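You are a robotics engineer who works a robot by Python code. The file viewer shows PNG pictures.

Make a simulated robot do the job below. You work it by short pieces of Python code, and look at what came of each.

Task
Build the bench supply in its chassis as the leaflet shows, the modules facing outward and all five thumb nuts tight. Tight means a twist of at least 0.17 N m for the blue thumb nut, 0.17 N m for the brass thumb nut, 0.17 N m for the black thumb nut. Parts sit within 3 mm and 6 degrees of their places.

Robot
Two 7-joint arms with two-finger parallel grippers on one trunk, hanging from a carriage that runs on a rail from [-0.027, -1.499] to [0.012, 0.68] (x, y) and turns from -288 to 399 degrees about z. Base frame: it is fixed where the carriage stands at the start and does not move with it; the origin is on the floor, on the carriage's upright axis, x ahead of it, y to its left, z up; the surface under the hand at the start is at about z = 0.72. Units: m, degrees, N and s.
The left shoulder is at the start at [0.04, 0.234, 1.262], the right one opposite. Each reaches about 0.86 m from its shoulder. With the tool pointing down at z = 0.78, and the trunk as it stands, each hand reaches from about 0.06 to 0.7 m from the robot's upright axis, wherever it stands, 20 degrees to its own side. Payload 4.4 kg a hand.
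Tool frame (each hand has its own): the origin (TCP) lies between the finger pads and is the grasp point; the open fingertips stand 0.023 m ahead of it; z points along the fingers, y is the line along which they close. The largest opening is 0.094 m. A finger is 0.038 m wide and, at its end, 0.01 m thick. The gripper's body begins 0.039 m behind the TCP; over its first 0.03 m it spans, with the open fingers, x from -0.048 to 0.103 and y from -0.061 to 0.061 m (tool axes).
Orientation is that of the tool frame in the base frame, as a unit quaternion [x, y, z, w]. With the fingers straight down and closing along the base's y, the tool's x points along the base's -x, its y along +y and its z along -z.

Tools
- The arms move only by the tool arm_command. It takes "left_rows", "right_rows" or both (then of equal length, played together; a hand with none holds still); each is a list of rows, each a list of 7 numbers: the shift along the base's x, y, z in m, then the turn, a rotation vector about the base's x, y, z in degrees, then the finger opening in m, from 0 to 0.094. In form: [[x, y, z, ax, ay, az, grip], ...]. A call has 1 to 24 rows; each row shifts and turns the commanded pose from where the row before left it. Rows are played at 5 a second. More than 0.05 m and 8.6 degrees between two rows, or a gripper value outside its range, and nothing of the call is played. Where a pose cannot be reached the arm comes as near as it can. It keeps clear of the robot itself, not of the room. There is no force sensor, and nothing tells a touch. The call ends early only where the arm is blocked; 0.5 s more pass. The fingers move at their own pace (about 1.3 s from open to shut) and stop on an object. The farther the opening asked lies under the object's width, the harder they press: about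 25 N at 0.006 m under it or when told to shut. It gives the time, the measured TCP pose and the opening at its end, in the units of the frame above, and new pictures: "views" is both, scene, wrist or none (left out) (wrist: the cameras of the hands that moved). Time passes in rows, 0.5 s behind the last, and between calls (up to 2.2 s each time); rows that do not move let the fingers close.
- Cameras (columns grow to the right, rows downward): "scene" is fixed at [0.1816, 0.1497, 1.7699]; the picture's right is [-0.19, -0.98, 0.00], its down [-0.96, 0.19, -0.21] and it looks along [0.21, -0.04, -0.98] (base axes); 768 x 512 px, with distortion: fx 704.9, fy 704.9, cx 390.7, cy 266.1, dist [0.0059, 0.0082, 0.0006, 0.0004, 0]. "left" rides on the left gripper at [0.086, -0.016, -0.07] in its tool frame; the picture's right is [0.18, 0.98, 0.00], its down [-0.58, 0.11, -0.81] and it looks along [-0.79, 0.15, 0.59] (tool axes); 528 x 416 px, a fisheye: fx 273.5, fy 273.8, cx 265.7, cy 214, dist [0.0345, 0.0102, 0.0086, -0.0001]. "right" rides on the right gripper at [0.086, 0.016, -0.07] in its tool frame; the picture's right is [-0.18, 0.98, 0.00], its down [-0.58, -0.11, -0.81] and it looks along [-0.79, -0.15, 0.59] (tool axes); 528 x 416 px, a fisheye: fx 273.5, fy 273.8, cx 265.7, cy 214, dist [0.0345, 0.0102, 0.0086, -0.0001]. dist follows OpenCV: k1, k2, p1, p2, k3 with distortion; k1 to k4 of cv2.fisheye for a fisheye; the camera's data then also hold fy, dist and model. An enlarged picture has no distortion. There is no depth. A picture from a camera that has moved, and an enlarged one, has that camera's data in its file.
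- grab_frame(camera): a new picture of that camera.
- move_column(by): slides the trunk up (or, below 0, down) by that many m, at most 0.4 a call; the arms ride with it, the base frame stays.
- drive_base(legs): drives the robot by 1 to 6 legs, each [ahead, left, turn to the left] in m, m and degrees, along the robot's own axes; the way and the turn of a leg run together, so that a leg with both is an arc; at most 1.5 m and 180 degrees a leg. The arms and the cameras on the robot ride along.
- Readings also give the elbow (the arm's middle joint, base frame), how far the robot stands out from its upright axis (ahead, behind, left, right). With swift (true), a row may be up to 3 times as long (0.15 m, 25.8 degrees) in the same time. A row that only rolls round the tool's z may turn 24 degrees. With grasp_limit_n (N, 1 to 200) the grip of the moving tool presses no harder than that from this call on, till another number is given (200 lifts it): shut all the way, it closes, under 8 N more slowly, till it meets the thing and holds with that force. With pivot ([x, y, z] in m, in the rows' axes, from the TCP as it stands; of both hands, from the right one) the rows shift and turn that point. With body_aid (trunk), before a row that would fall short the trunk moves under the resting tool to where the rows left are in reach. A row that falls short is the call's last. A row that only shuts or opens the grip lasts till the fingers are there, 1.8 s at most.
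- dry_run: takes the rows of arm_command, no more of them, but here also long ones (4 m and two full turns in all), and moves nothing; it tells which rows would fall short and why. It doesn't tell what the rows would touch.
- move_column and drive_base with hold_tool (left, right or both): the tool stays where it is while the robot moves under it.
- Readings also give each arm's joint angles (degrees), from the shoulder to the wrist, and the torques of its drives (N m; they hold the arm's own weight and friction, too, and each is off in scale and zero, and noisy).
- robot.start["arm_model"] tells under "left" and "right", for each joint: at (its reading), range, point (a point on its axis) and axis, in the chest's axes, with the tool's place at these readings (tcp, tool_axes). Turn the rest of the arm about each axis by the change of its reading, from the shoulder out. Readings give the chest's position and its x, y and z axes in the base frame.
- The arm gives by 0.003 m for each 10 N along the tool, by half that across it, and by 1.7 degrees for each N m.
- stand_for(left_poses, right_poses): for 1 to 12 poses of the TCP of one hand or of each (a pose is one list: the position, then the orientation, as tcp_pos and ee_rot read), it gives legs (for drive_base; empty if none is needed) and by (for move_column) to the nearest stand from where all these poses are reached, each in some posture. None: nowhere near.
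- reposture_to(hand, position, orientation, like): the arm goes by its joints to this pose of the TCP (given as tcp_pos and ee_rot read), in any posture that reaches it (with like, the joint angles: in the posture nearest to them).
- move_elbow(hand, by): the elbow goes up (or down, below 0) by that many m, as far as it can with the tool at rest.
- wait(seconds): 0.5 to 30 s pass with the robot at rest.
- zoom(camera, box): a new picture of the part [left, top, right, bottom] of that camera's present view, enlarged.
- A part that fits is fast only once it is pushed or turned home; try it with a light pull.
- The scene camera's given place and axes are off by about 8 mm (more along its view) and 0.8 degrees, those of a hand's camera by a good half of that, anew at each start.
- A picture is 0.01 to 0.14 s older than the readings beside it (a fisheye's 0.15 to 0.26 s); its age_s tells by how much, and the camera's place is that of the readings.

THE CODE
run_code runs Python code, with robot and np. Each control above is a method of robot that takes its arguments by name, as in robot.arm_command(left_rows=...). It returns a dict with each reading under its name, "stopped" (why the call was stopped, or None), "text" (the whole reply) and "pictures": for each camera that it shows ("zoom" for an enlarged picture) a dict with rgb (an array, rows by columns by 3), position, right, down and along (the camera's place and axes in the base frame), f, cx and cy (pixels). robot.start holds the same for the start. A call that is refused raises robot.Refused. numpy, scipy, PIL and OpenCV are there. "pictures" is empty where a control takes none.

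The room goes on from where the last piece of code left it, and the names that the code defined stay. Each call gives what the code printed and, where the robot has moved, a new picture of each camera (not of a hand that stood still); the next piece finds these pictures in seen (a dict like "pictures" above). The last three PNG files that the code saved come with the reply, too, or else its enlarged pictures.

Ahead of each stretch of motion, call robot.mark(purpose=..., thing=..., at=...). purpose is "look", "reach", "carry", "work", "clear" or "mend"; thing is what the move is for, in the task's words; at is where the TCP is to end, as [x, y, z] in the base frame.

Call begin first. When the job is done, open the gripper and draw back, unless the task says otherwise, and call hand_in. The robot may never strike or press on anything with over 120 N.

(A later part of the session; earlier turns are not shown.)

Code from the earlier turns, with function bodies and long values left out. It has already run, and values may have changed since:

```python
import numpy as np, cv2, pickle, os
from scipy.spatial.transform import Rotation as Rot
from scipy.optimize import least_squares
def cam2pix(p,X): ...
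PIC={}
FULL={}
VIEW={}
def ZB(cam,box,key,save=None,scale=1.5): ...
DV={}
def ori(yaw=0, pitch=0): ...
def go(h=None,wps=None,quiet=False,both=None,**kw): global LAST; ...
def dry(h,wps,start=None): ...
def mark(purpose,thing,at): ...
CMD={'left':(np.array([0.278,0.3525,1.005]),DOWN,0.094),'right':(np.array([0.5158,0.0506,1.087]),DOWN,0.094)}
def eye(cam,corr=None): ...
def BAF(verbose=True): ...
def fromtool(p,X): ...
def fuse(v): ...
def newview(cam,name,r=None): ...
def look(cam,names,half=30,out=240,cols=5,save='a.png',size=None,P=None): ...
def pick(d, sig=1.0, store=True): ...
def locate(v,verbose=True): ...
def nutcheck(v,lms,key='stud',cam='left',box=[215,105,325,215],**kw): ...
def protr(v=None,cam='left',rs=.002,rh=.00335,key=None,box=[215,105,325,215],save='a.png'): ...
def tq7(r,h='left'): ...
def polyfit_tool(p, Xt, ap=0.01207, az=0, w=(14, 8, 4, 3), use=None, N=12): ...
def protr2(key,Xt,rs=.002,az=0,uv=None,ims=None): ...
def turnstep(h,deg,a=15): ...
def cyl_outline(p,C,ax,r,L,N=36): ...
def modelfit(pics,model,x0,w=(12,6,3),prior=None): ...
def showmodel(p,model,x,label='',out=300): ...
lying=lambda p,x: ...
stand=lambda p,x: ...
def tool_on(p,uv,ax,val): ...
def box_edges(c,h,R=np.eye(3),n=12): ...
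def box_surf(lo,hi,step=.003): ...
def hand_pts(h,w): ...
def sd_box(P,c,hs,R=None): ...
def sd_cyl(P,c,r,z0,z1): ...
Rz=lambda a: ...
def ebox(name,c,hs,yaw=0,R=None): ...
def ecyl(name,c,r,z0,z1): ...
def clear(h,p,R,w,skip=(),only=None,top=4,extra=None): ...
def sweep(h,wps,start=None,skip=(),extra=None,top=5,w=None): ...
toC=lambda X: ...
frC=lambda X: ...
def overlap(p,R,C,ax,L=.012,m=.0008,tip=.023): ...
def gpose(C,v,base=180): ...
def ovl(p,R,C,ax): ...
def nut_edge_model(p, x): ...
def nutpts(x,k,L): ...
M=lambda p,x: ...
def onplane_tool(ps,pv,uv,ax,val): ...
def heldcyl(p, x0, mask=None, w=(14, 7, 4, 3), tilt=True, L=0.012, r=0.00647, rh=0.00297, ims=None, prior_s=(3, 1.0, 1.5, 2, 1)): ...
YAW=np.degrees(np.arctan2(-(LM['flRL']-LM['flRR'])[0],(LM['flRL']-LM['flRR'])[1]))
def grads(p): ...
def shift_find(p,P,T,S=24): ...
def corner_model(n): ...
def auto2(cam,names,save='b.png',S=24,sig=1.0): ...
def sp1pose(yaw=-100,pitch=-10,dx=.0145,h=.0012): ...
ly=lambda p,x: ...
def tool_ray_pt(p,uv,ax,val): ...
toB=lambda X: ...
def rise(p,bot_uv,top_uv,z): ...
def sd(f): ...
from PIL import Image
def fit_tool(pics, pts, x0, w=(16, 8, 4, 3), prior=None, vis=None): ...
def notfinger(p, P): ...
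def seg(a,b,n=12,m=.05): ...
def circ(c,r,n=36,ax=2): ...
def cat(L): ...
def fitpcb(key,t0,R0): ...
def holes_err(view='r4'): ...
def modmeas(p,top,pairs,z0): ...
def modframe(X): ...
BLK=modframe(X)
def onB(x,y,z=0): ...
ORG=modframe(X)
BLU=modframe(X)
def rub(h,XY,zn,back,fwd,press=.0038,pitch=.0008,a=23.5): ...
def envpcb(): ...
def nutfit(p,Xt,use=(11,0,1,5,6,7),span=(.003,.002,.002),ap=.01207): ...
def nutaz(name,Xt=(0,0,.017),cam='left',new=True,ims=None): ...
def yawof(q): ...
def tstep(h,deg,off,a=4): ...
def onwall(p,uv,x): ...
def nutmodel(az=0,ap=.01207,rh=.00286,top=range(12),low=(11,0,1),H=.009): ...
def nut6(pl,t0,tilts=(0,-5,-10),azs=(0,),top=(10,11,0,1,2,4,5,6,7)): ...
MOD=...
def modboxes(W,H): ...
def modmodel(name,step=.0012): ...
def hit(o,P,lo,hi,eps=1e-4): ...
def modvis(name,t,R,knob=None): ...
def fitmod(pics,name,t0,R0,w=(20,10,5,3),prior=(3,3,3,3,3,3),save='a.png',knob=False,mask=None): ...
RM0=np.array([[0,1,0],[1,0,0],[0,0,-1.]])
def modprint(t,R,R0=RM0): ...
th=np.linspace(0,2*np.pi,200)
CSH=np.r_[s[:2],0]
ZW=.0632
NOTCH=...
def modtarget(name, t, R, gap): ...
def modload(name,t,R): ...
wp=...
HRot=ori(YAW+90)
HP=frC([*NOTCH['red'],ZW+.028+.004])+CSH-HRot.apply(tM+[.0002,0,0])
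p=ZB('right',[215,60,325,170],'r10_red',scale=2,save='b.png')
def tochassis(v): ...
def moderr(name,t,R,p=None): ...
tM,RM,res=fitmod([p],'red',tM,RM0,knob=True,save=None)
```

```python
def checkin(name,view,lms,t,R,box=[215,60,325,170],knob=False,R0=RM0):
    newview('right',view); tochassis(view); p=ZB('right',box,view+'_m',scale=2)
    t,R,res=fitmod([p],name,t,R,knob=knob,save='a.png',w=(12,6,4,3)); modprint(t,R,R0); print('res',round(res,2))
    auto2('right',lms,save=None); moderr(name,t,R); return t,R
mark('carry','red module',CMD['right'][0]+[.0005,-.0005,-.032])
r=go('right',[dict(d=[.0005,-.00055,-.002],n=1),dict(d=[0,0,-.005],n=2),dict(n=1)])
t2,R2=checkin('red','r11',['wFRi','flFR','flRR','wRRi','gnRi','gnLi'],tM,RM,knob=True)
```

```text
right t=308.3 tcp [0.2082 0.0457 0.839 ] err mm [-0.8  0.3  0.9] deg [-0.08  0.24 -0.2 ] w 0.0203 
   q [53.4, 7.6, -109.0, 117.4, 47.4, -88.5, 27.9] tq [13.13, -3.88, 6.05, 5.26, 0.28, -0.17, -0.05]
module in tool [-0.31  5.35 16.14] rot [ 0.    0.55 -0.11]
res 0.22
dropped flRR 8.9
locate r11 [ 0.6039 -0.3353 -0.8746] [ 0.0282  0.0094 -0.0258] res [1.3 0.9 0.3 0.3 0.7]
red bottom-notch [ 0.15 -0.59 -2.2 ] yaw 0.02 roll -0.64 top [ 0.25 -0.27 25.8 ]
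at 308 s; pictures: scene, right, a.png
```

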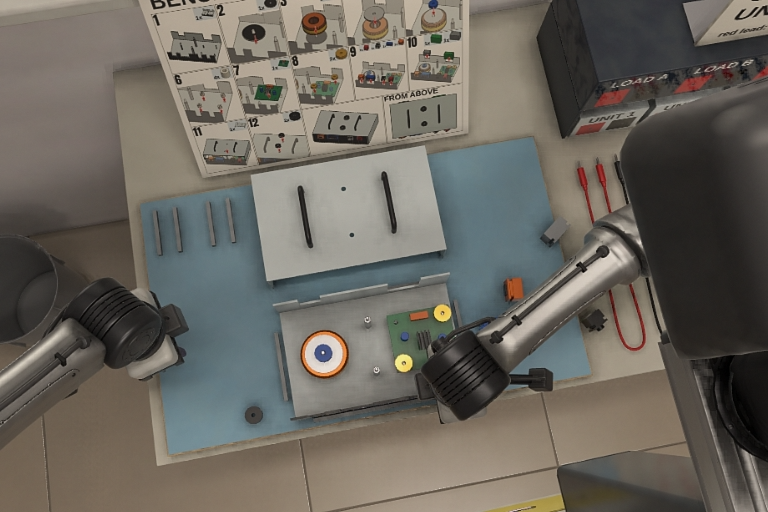

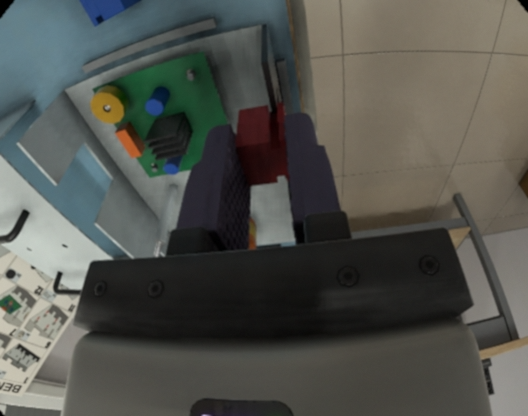

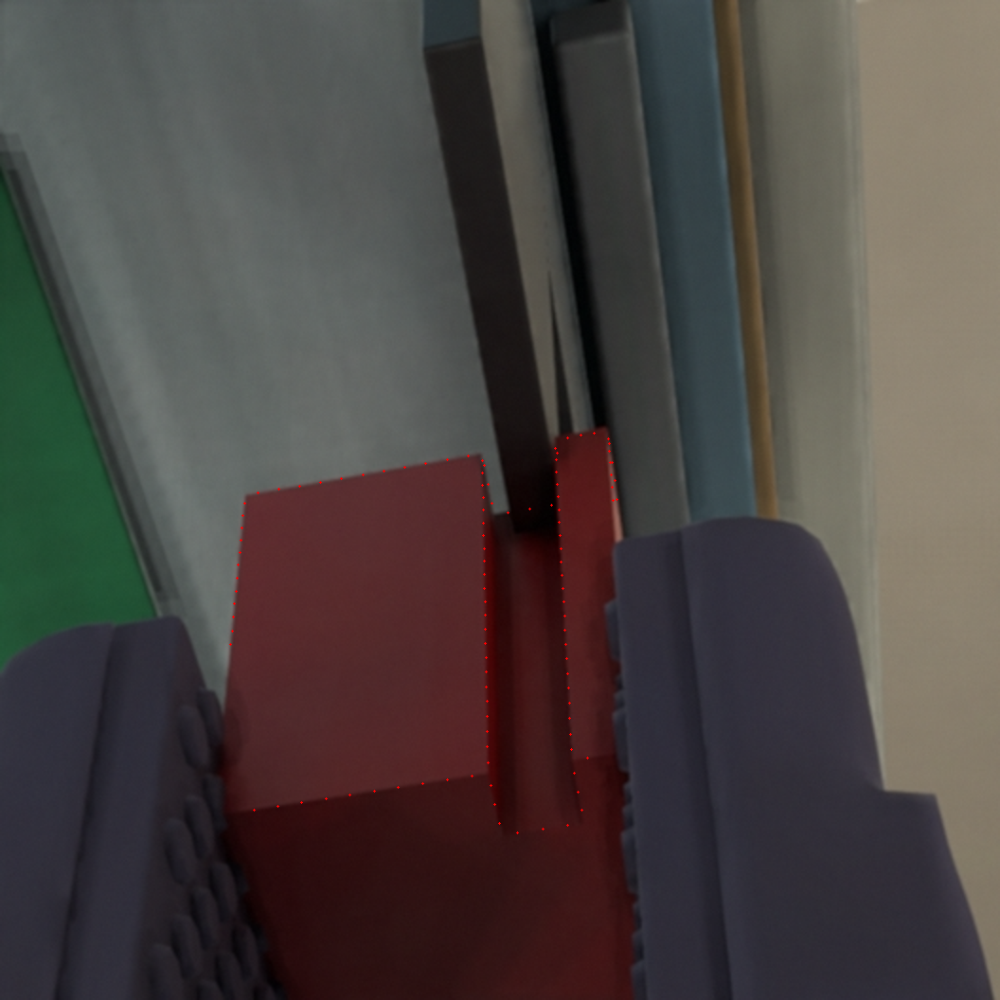

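```python
r=go('right',[dict(d=[-.0001,.0003,-.022],n=4),dict(d=[0,0,-.0047],n=2),dict(n=1)])
t2,R2=checkin('red','r12',['wFRi','flFR','wRRi','gnRi','gnLi','s_fr'],tM,RM,knob=True)
```

```text
right t=309.8 tcp [0.209  0.0466 0.8125] err mm [0.1 0.9 1.1] deg [-0.16  0.33 -0.04] w 0.0203 
   q [51.6, 7.7, -110.5, 113.8, 45.3, -85.7, 26.1] tq [13.33, -1.69, 5.66, 4.21, -0.29, -0.17, 0.09]
module in tool [-1.47  5.07 17.77] rot [0.29 1.13 0.03]
res 0.41
dropped flFR 16.2
locate r12 [-0.4131 -0.4177 -0.3716] [ 0.0454  0.0424 -0.0179] res [0.2 0.5 0.1 0.5 1. ]
red bottom-notch [  0.59   0.17 -30.3 ] yaw -0.01 roll -1.32 top [ 0.6   0.82 -2.31]
at 310 s; pictures: scene, right, a.png
```

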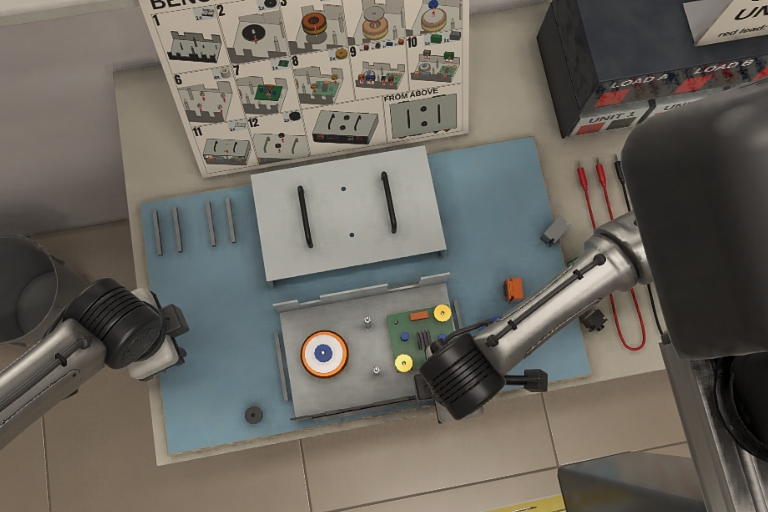

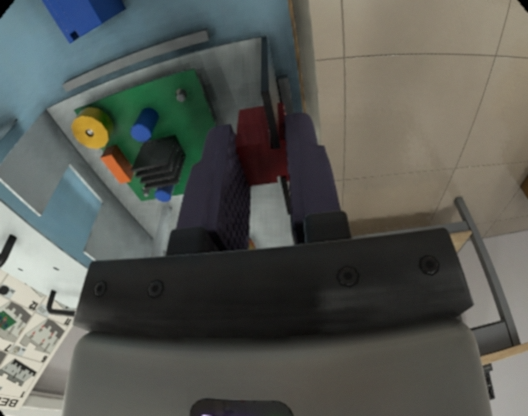

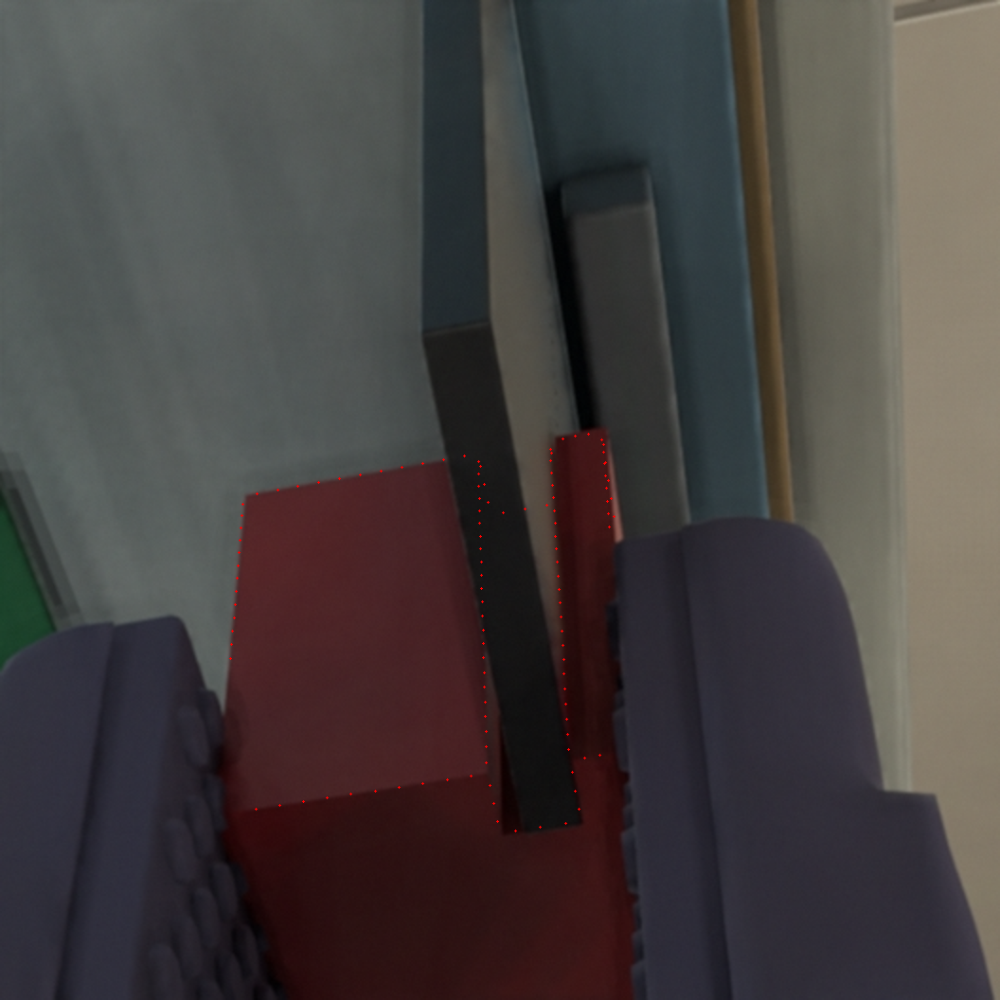

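```python
moderr('red',tM,RM)
mark('work','red module',CMD['right'][0]+[0,0,-.002])
r=go('right',[dict(d=[-.0003,0,-.0025],n=1),dict(n=1)])
newview('right','r13'); tochassis('r13'); p=ZB('right',[215,60,325,170],'r13_m',scale=1.5,save='a.png')
auto2('right',['wFRi','wRRi','gnRi','gnLi','s_fr'],save=None); moderr('red',tM,RM)
azB=BLK[1]; cB=BLK[0]-.0106*np.array([np.cos(np.radians(azB)),np.sin(np.radians(azB)),0]); HB=cB+[0,0,.016+.018]; RBk=ori(azB-90+360)
p0=CMD['right'][0]
wp=[dict(g=.030,n=1),dict(d=[0,0,.026],n=1),dict(p=[p0[0]+.005,p0[1]-.04,.84],R=ori(93),g=.034,n=1),dict(p=[HB[0]-.006,HB[1]+.03,.825],R=ori(112)),dict(p=HB+[0,0,.02],R=RBk,n=1),dict(p=HB,n=1),dict(n=2)]
sweep('right',wp,top=4); dry('right',wp); print(HB)
```

```text
red bottom-notch [  0.29  -0.51 -29.02] yaw 0.01 roll -0.86 top [ 0.37 -0.09 -1.03]
right t=310.3 tcp [0.209  0.0467 0.8124] err mm [0.4 1.  3.5] deg [-0.16  0.33 -0.04] w 0.0203 
   q [51.6, 7.7, -110.5, 113.8, 45.3, -85.7, 26.1] tq [11.56, -1.6, 3.57, 2.34, -0.34, 0.07, 0.09]
dropped wRRi 7.8
locate r13 [-0.4302 -0.4473 -0.3606] [ 0.0396  0.0384 -0.0084] res [0.2 0.2 0.6 0.8]
red bottom-notch [  0.29  -0.49 -29.11] yaw 0.01 roll -0.86 top [ 0.37 -0.07 -1.11]
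[(8.2, 'finger', 'front', 0), (27.0, 'finger', 'mat', 9), (28.6, 'finger', 'wood', 9), (34.3, 'finger', 'nutFL', 0)] rows 12
every row is in reach
[ 0.26   -0.1939  0.7811]
at 310 s; pictures: scene, a.png
```

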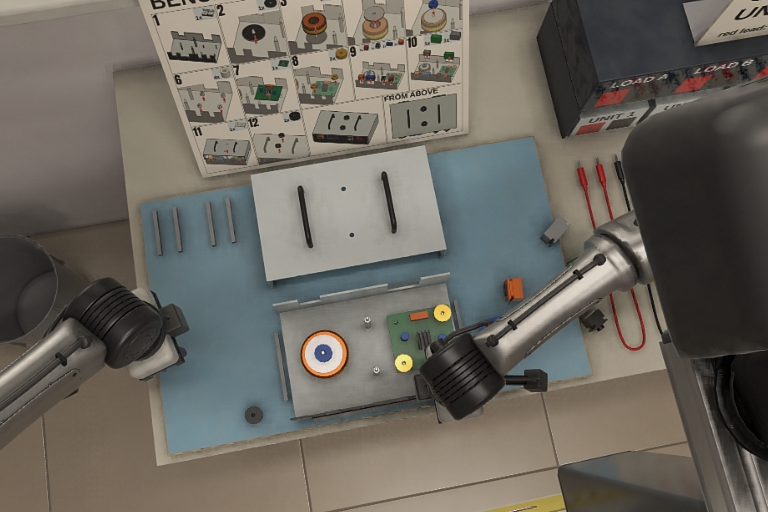

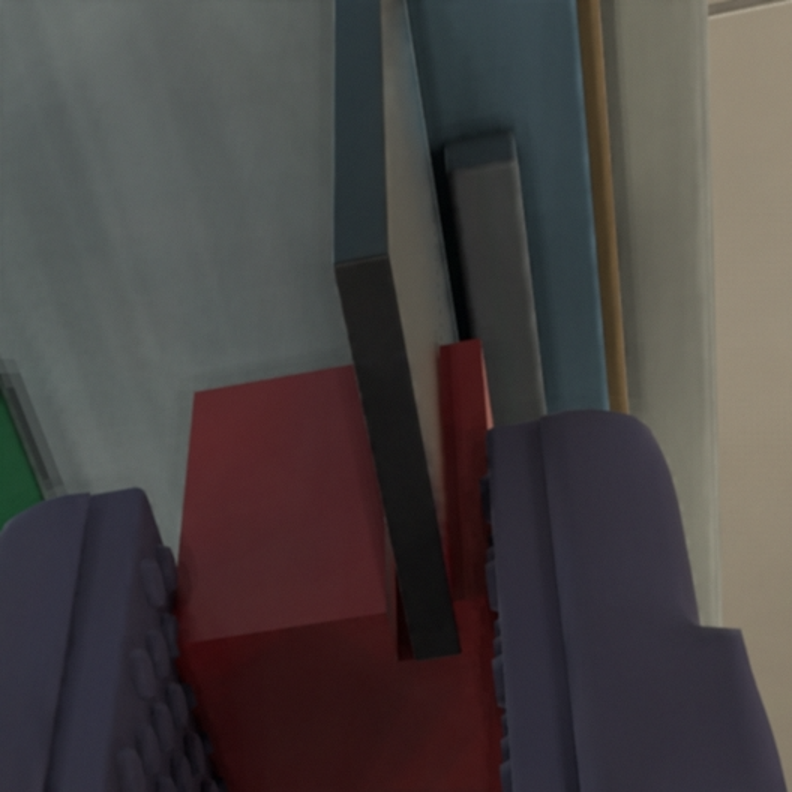

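```python
mark('reach','black module',HB)
r=go('right',wp)
newview('right','r14'); p=ZB('right',[220,60,320,160],'r14_blk',scale=2)
tM,RM,res=fitmod([p],'black',np.array([0,.0054,.034]),RM0,knob=True); modprint(tM,RM); print(res)
a=ZB('scene',[400,365,480,425],'s_red_in',scale=1.2,save='b.png')
```

```text
right t=313.6 tcp [ 0.2597 -0.1937  0.7818] err mm [-0.3  0.2  0.7] deg [0.38 0.17 0.02] w 0.034 
   q [62.2, 43.4, -124.1, 123.2, 38.5, -62.9, -16.5] tq [13.0, 3.08, 4.13, 5.04, 0.13, -0.08, 0.09]
module in tool [-0.28  6.04 33.63] rot [ 0.28 -0.34  0.69]
0.4638526690383018
at 314 s; pictures: scene, right, a.png, b.png
```

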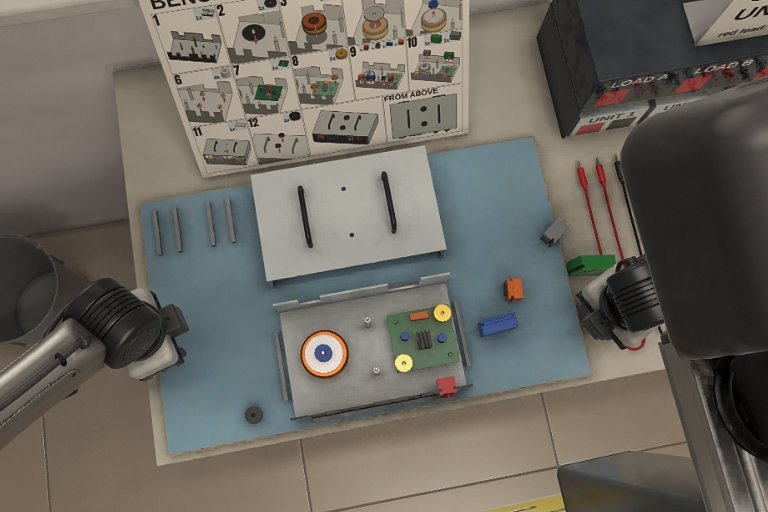

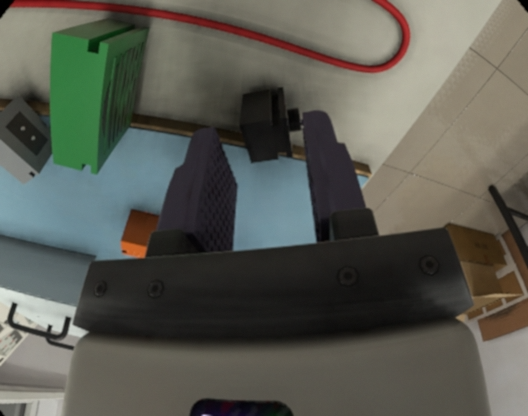

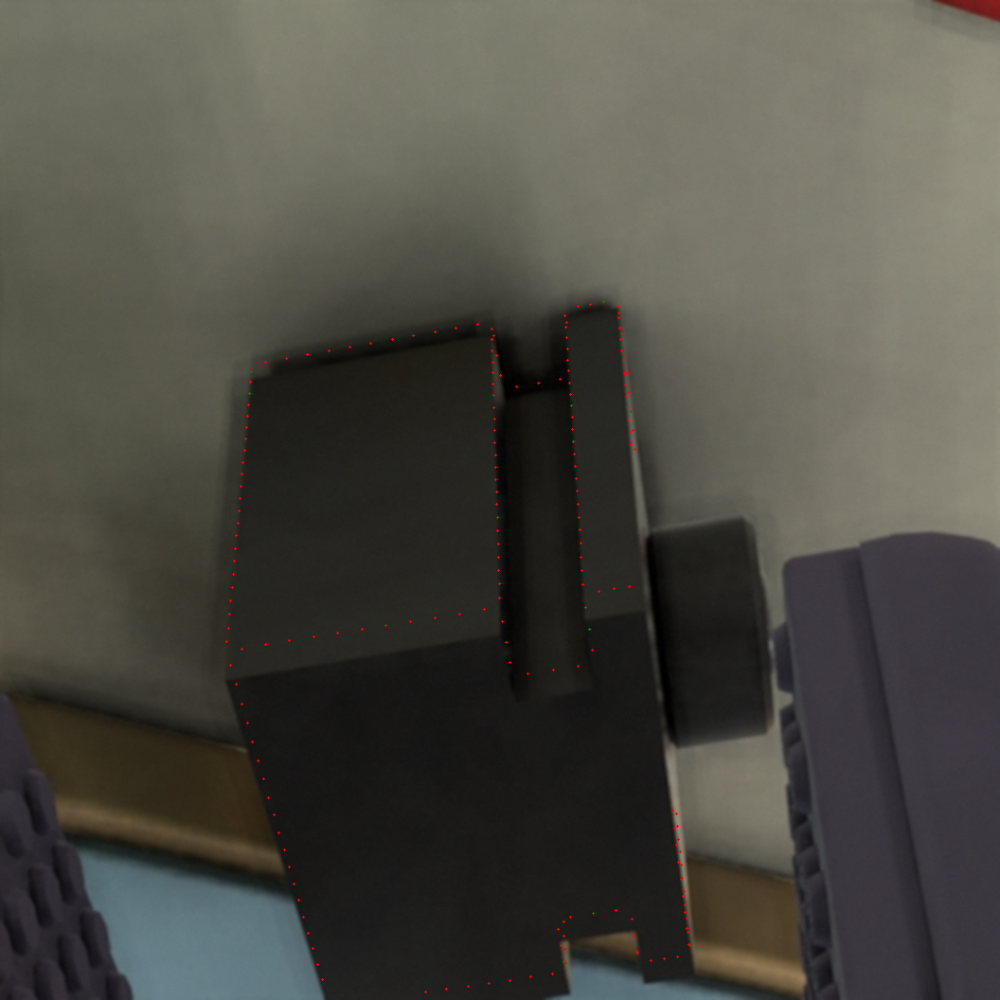

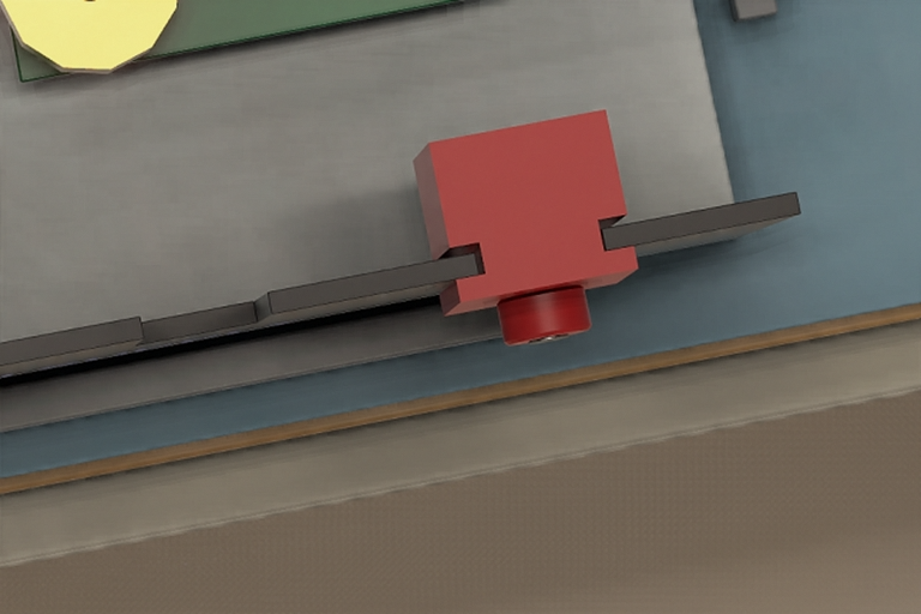

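```python
def mc(name,code):
    W,H=MOD[name]; x={'F':.0051,'f':.0021,'b':-.0021,'B':-.0161}[code[0]]; y=(W/2-(.004 if 'n' in code else 0))*(1 if '+' in code else -1); return np.array([x,y,-H if '_' in code else 0])
def pnpmod(p,name,d,t0,R0,s=1.):
    e,Re=eye(p['cam']); P=np.array([mc(name,k) for k in d]); U=np.array(list(d.values()))*s
    f=lambda x:(cam2pix(p,(P@(Rot.from_rotvec(x[3:]).as_matrix()@R0).T+t0+x[:3]-e)@Re)-U).ravel()
    o=least_squares(f,np.zeros(6),x_scale=[1,1,1,30,30,30]); print('pnp rms',np.sqrt(np.mean(o.fun**2)).round(2)); return t0+o.x[:3],Rot.from_rotvec(o.x[3:]).as_matrix()@R0
tM,RM=pnpmod(p,'black',{'B+':(227,682),'b+':(503,634),'F+':(645,611),'bn+':(514,699),'fn+':(590,688),'bn-':(568,938),'fn-':(637,931),'b-':(570,992),'f-':(644,983),'F-':(694,975),'B+_':(252,381),'b+_':(493,335),'F+_':(620,311)},tM,RM0,1.056); modprint(tM,RM)
for zc in (.012,.014,.016,.018):
    U=cam2pix(p,((np.c_[0*th+.0055,.006*np.cos(th),-zc+.006*np.sin(th)]@RM.T+tM)-eye('right')[0])@eye('right')[1])/1.056; print(zc,U[U[:,1].argmin()].round(),U[U[:,1].argmax()].round())
ZB('right',[30,10,190,180],'r14_green',scale=2); ZB('right',[0,95,95,190],'r14_grey',scale=2)
Image.fromarray(np.hstack([PIC['r14_green']['rgb'],PIC['r14_grey']['rgb']])).save('a.png')
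```

```text
pnp rms 2.3
module in tool [-0.64  6.15 32.09] rot [-0.07  0.61 -0.12]
0.012 [654. 553.] [681. 777.]
0.014 [652. 532.] [679. 755.]
0.016 [650. 512.] [677. 733.]
0.018 [648. 492.] [675. 711.]
at 314 s; pictures: none, as the robot has not moved
```

```python
pR,RR_,_=CMD['right']; tR=pR+RR_.apply([-.0005,.00065,.0149])
mark('reach','black module',tR)
r=go('right',[dict(p=tR,n=2),dict(n=1),dict(g=.010,n=1)]); assert .019<r['right_width']<.022
newview('right','r15'); p=ZB('right',[215,70,325,180],'r15_m',scale=2)
tM,RM,res=fitmod([p],'black',np.array([-.0003,.0053,.0172]),Rot.from_euler('y',.6,degrees=True).as_matrix()@RM0,knob=True,w=(10,6,4,3)); modprint(tM,RM); print(res)
```

```text
right t=315.0 tcp [ 0.2601 -0.1921  0.7659] err mm [ 0.9  1.7 -0.3] deg [0.22 0.13 0.02] w 0.0205 
   q [60.7, 42.5, -124.1, 120.8, 37.5, -61.7, -16.5] tq [13.15, 3.3, 4.26, 5.0, 0.11, 0.03, 0.04]
module in tool [ 0.35  5.23 17.3 ] rot [0.11 0.79 0.27]
0.34740468110017486
at 315 s; pictures: scene, right, a.png
```

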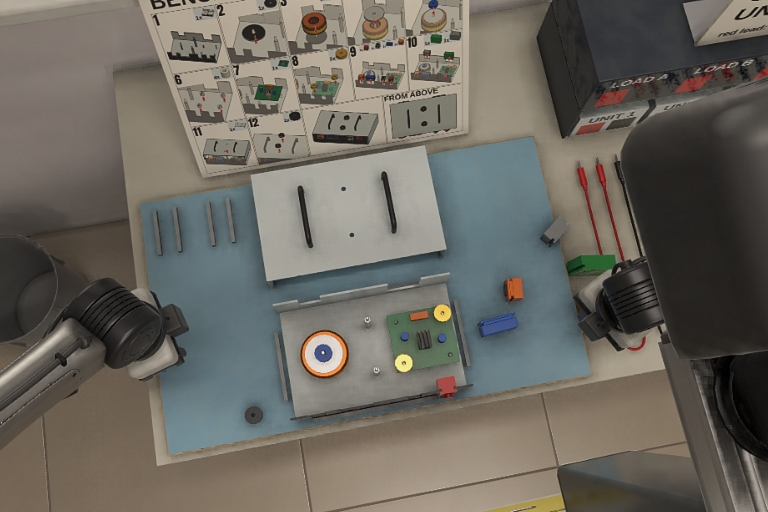

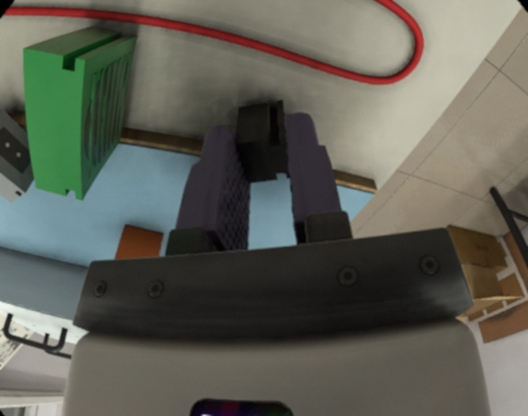

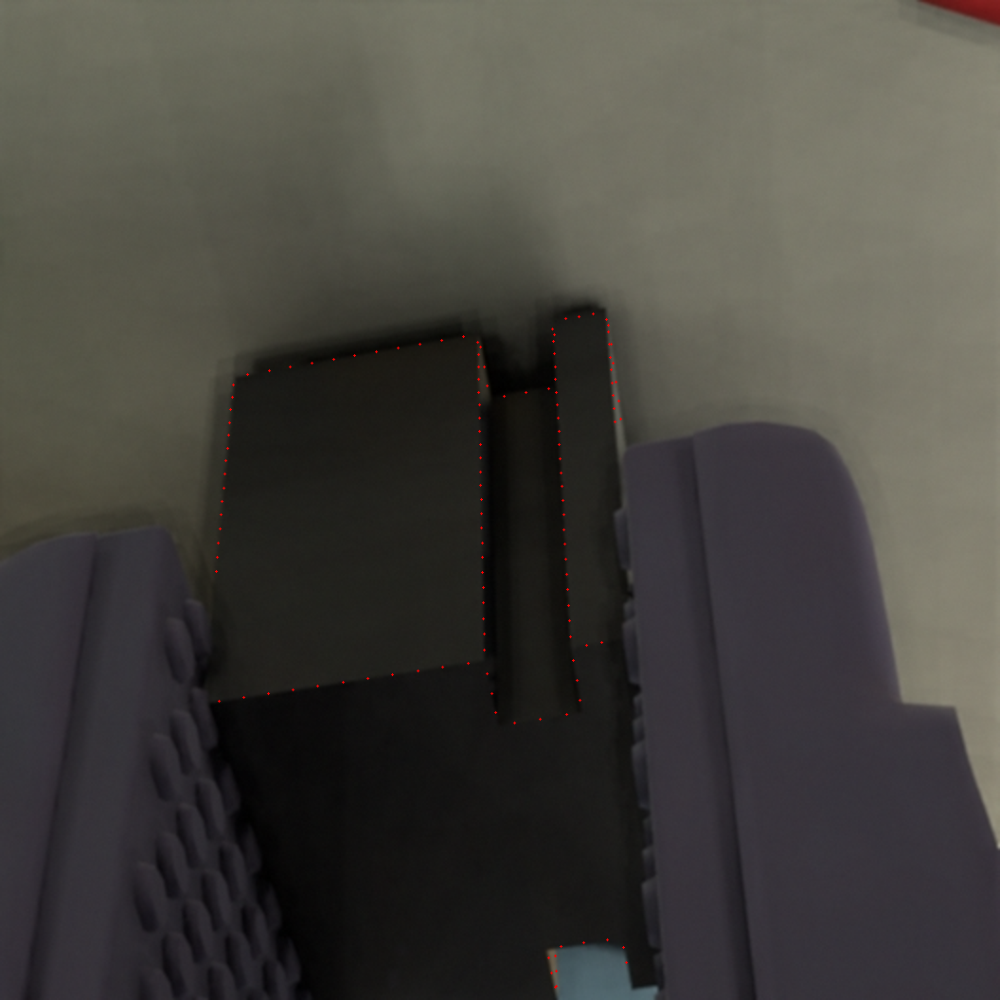

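```python
def envmod(name,X,az):
    W,H=MOD[name]; ebox('m_'+name,np.array(X)+Rz(az)@[-.0055,0,-H/2],(.0106,W/2,H/2),az)
envmod('red',frC([*NOTCH['red'],ZW]),YAW+180)
envmod('blue',BLU[0]-Rz(BLU[1])@[.0051,0,0],BLU[1]); envmod('orange',ORG[0]-Rz(ORG[1])@[.0051,0,0],ORG[1])
ebox('m_green',(.35,-.205,.747),(.016,.034,.028),0); ebox('m_grey',(.41,-.165,.745),(.024,.024,.015),0)
HRot=ori(YAW+90); HP=frC([*NOTCH['black'],ZW+.028+.0035])+CSH-HRot.apply(tM+[.0002,0,0])+[.0003,-.0003,0]
p0=CMD['right'][0]
wp=[dict(d=[0,0,.035],n=1),dict(p=[p0[0]-.004,p0[1]+.02,.838],R=ori(113),n=1),dict(p=[.235,-.06,.864],R=ori(102)),dict(p=[HP[0]+.001,HP[1]-.015,.868],R=ori(90)),dict(p=HP+[0,0,.012],R=HRot,n=1),dict(p=HP,n=1),dict(n=2)]
sweep('right',wp,extra=modload('black',tM,RM),w=.0203,skip=('table','mat','wood'),top=5); dry('right',wp)
mark('carry','black module',HP)
r=go('right',wp)
newview('right','r16'); tochassis('r16'); p=ZB('right',[215,70,325,180],'r16_m',scale=2)
tM,RM,res=fitmod([p],'black',tM,RM,knob=True,w=(6,4,3),save='b.png'); modprint(tM,RM); print(res)
res=look('right',['bkRi','rdLi','rdRi','gnRi','gnLi','s_fr','s_rl','bRL'],half=30,out=300,cols=4)
```

```text
[(4.9, 'load', 'front', 10), (20.1, 'load', 'm_red', 10), (26.5, 'finger', 'front', 10), (28.3, 'finger', 'm_red', 10), (30.7, 'finger', 'post2', 10)] rows 13
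every row is in reach
right t=317.8 tcp [0.2096 0.0925 0.8464] err mm [-0.   1.1  0.9] deg [ 0.08  0.08 -0.12] w 0.0204 
   q [51.7, 1.2, -105.7, 111.6, 48.7, -91.0, 26.7] tq [12.83, -4.54, 6.18, 5.59, 0.07, -0.07, 0.07]
module in tool [ 0.32  5.29 17.36] rot [-0.01  0.76  0.15]
0.25617869813587013
at 318 s; pictures: scene, right, b.png, a.png
```

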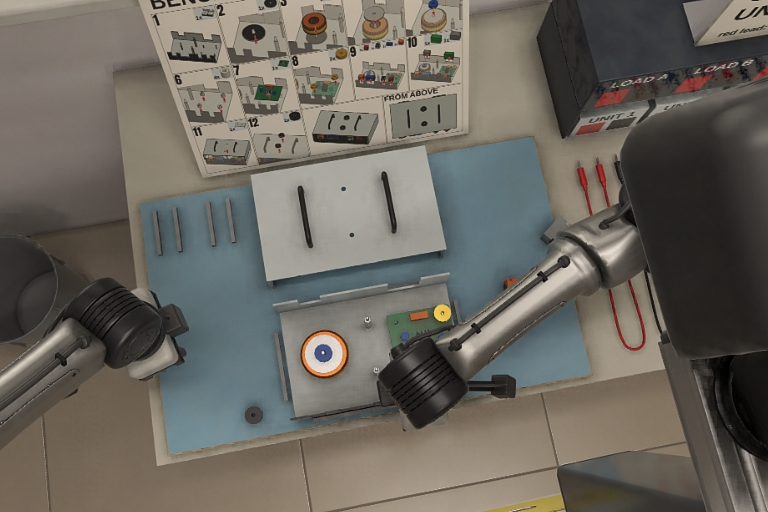

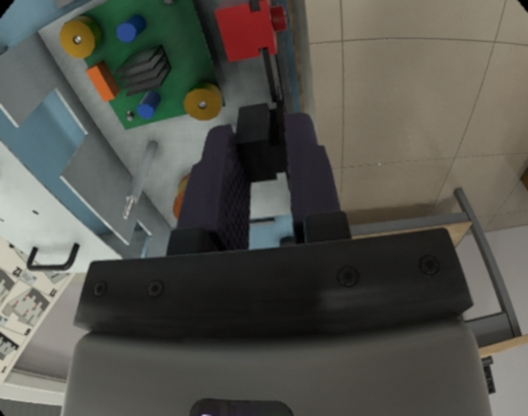

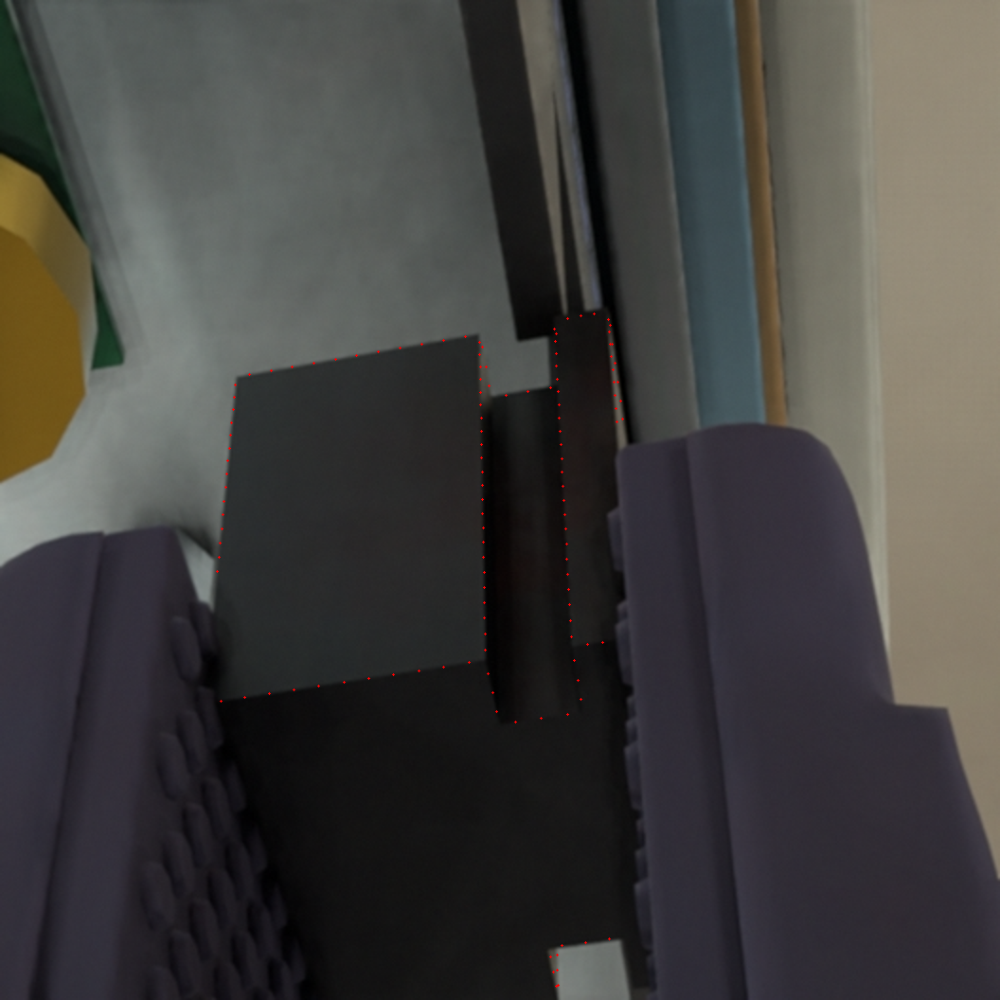

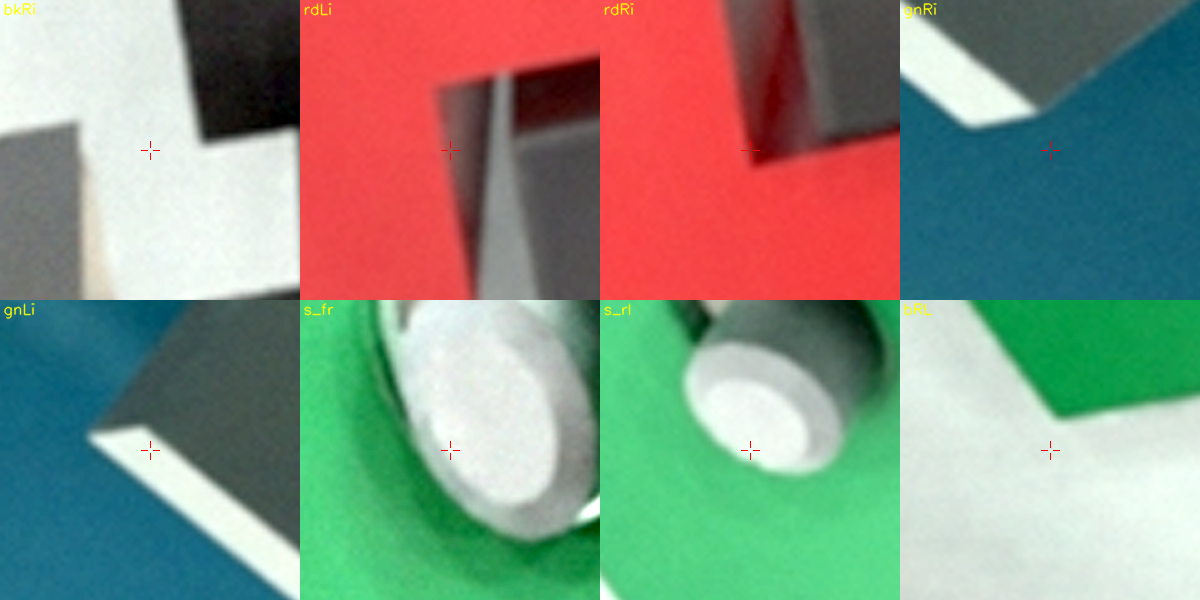

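```python
pick({'bkRi':(202,145),'rdLi':(513,137),'rdRi':(825,143),'gnRi':(1040,113),'gnLi':(145,426),'s_fr':(492,421),'s_rl':(755,421),'bRL':(1058,421)})
locate('r16'); e,yw,rl=moderr('black',tM,RM)
```

```text
locate r16 [ 1.0387 -0.0119 -0.2174] [-0.0392  0.1499 -0.2581] res [0.5 0.9 1.4 0.9 1.  0.3 1.5 1. ]
black bottom-notch [0.91 0.65 3.33] yaw 0.08 roll -0.74 top [ 0.87  1.02 31.33]
at 318 s; pictures: none, as the robot has not moved
```

```python
r=go('right',[dict(d=[-.0009,-.0005,-.0015],n=1),dict(d=[0,0,-.0055],n=2),dict(n=1)])
def peek(name,view,lms,box=[215,70,325,180]):
    newview('right',view); tochassis(view); p=ZB('right',box,view+'_m',scale=1.5,save='a.png'); auto2('right',lms,save=None); return moderr(name,tM,RM)
peek('black','r17',['gnRi','gnLi','s_fr','s_rl','rdLi']);
```

```text
right t=318.7 tcp [0.2092 0.092  0.8386] err mm [0.5 1.1 0.1] deg [ 0.08  0.08 -0.12] w 0.0204 
   q [51.2, 1.4, -106.3, 110.8, 48.0, -90.2, 26.3] tq [12.43, -5.47, 5.65, 5.54, 0.11, -0.07, 0.04]
dropped s_fr 12.4
locate r17 [ 0.3408 -0.6297  0.3818] [ 0.0136 -0.0899 -0.0137] res [0.8 0.5 0.4 0.1]
black bottom-notch [ 0.46 -0.17 -3.13] yaw -0.28 roll -0.7 top [ 0.46  0.18 24.87]
at 319 s; pictures: scene, right, a.png
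```

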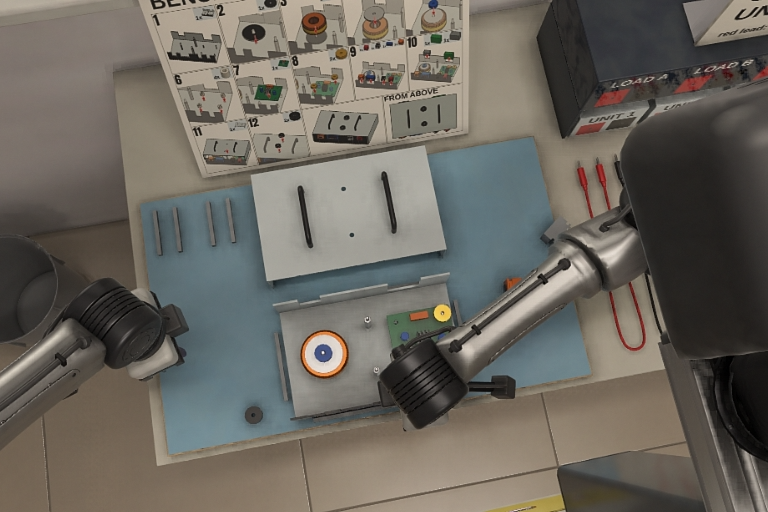

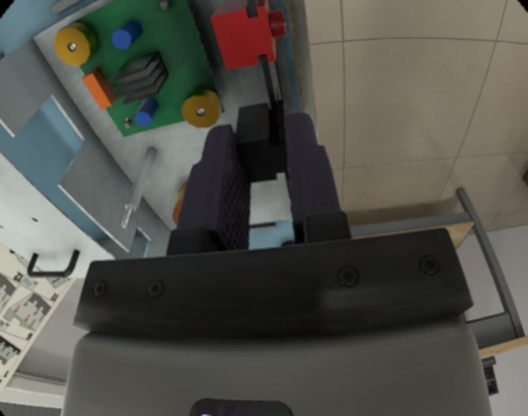

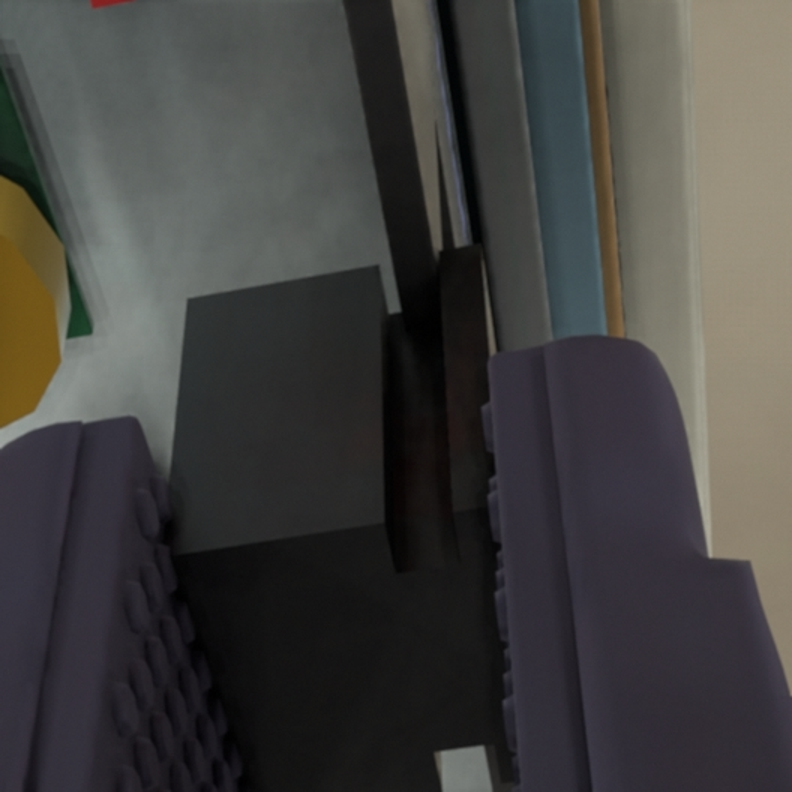

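```python
r=go('right',[dict(d=[-.0005,0,-.022],n=4),dict(d=[0,0,-.006],n=2),dict(n=1)])
peek('black','r18',['gnRi','gnLi','s_rl','rdLi','bkRi']);
envmod('black',frC([*NOTCH['black'],ZW]),YAW+180)
azO=ORG[1]; cO=ORG[0]-Rz(azO)@[.0106,0,0]; HO=cO+[0,0,.0175+.017]; RO=ori(azO-90)
p0=CMD['right'][0]
wp=[dict(g=.030,n=1),dict(d=[0,0,.026],n=1),dict(p=[p0[0]+.012,p0[1]-.03,.848],R=ori(81),g=.034,n=1),dict(p=[HO[0]-.012,HO[1]+.018,.835],R=ori(-.5)),dict(p=HO+[0,0,.02],R=RO,n=1),dict(p=HO,n=1),dict(n=2)]
sweep('right',wp,top=6,skip=('m_black',)); dry('right',wp); print(HO)
```

```text
right t=320.2 tcp [0.2089 0.093  0.8143] err mm [0.7 2.1 3.8] deg [ 0.    0.16 -0.04] w 0.0204 
   q [50.2, 1.2, -108.5, 107.5, 46.6, -86.9, 25.4] tq [11.11, -4.07, 4.51, 3.36, -0.07, 0.28, 0.03]
dropped gnRi 14.4
locate r18 [-0.1835 -0.9478 -0.2361] [ 0.0483 -0.0254 -0.0075] res [0.4 0.5 0.7 1.3]
black bottom-notch [ -0.65  -0.04 -28.67] yaw -0.19 roll -0.75 top [-0.59  0.32 -0.67]
[(9.5, 'finger', 'front', 0), (12.3, 'finger', 'm_orange', 15), (13.5, 'finger', 'm_red', 0), (20.9, 'finger', 'm_blue', 15), (24.5, 'finger', 'post2b', 0), (25.8, 'finger', 'post2', 0)] rows 18
every row is in reach
[ 0.3261 -0.0851  0.794 ]
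at 320 s; pictures: scene, right, a.png
```

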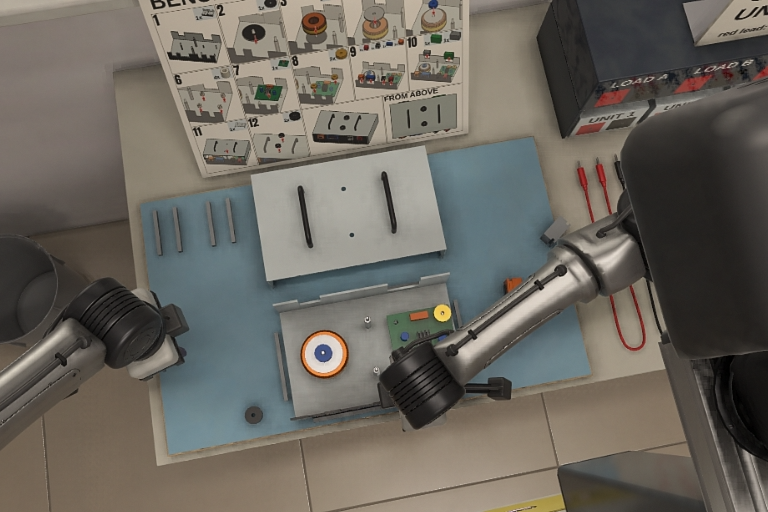

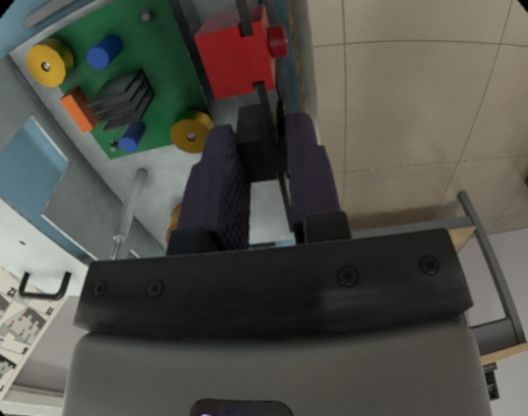

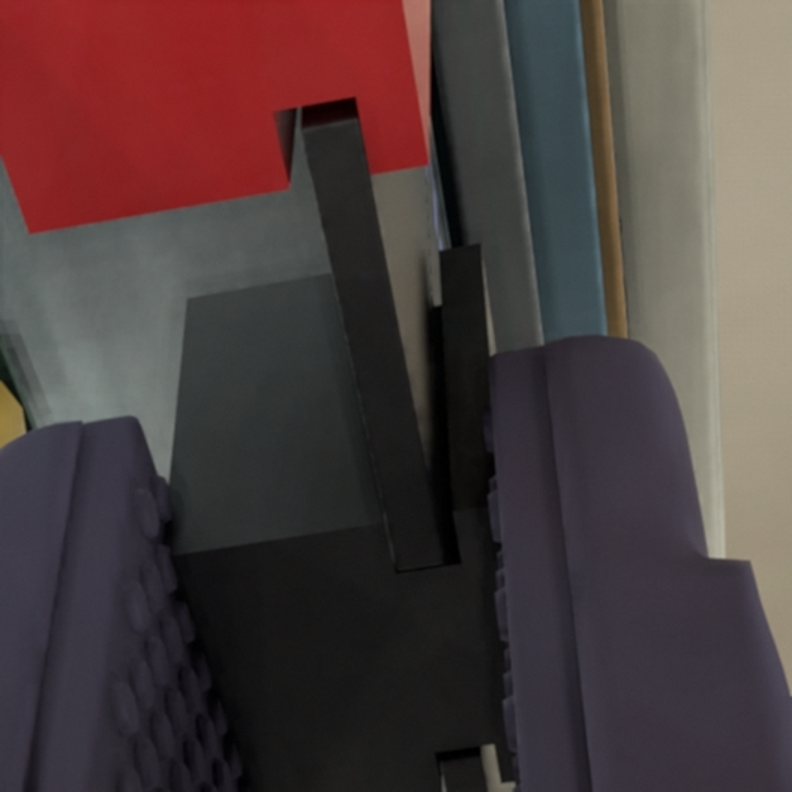

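```python
mark('reach','orange module',HO)
r=go('right',wp)
newview('right','r19'); p=ZB('right',[215,55,330,170],'r19_m',scale=2)
RMb=Rot.from_euler('y',.5,degrees=True).as_matrix()@RM0
tM,RM,res=fitmod([p],'orange',np.array([0,.0054,.0345]),RMb,knob=True); modprint(tM,RM); print(res)
ZB('right',[90,120,230,260],'r19_grey',scale=2); ZB('right',[0,90,140,230],'r19_green',scale=2);
```

```text
right t=324.5 tcp [ 0.3251 -0.0831  0.7949] err mm [-1.   2.   0.9] deg [0.   0.   0.16] w 0.0341 
   q [36.8, 30.7, -82.4, 112.2, 40.4, -87.6, 87.3] tq [12.43, 1.42, 4.79, 5.64, 0.04, 0.14, -0.01]
module in tool [-1.26  4.02 33.9 ] rot [-0.06  0.47  0.07]
0.29119338124521243
at 325 s; pictures: scene, right, a.png
```

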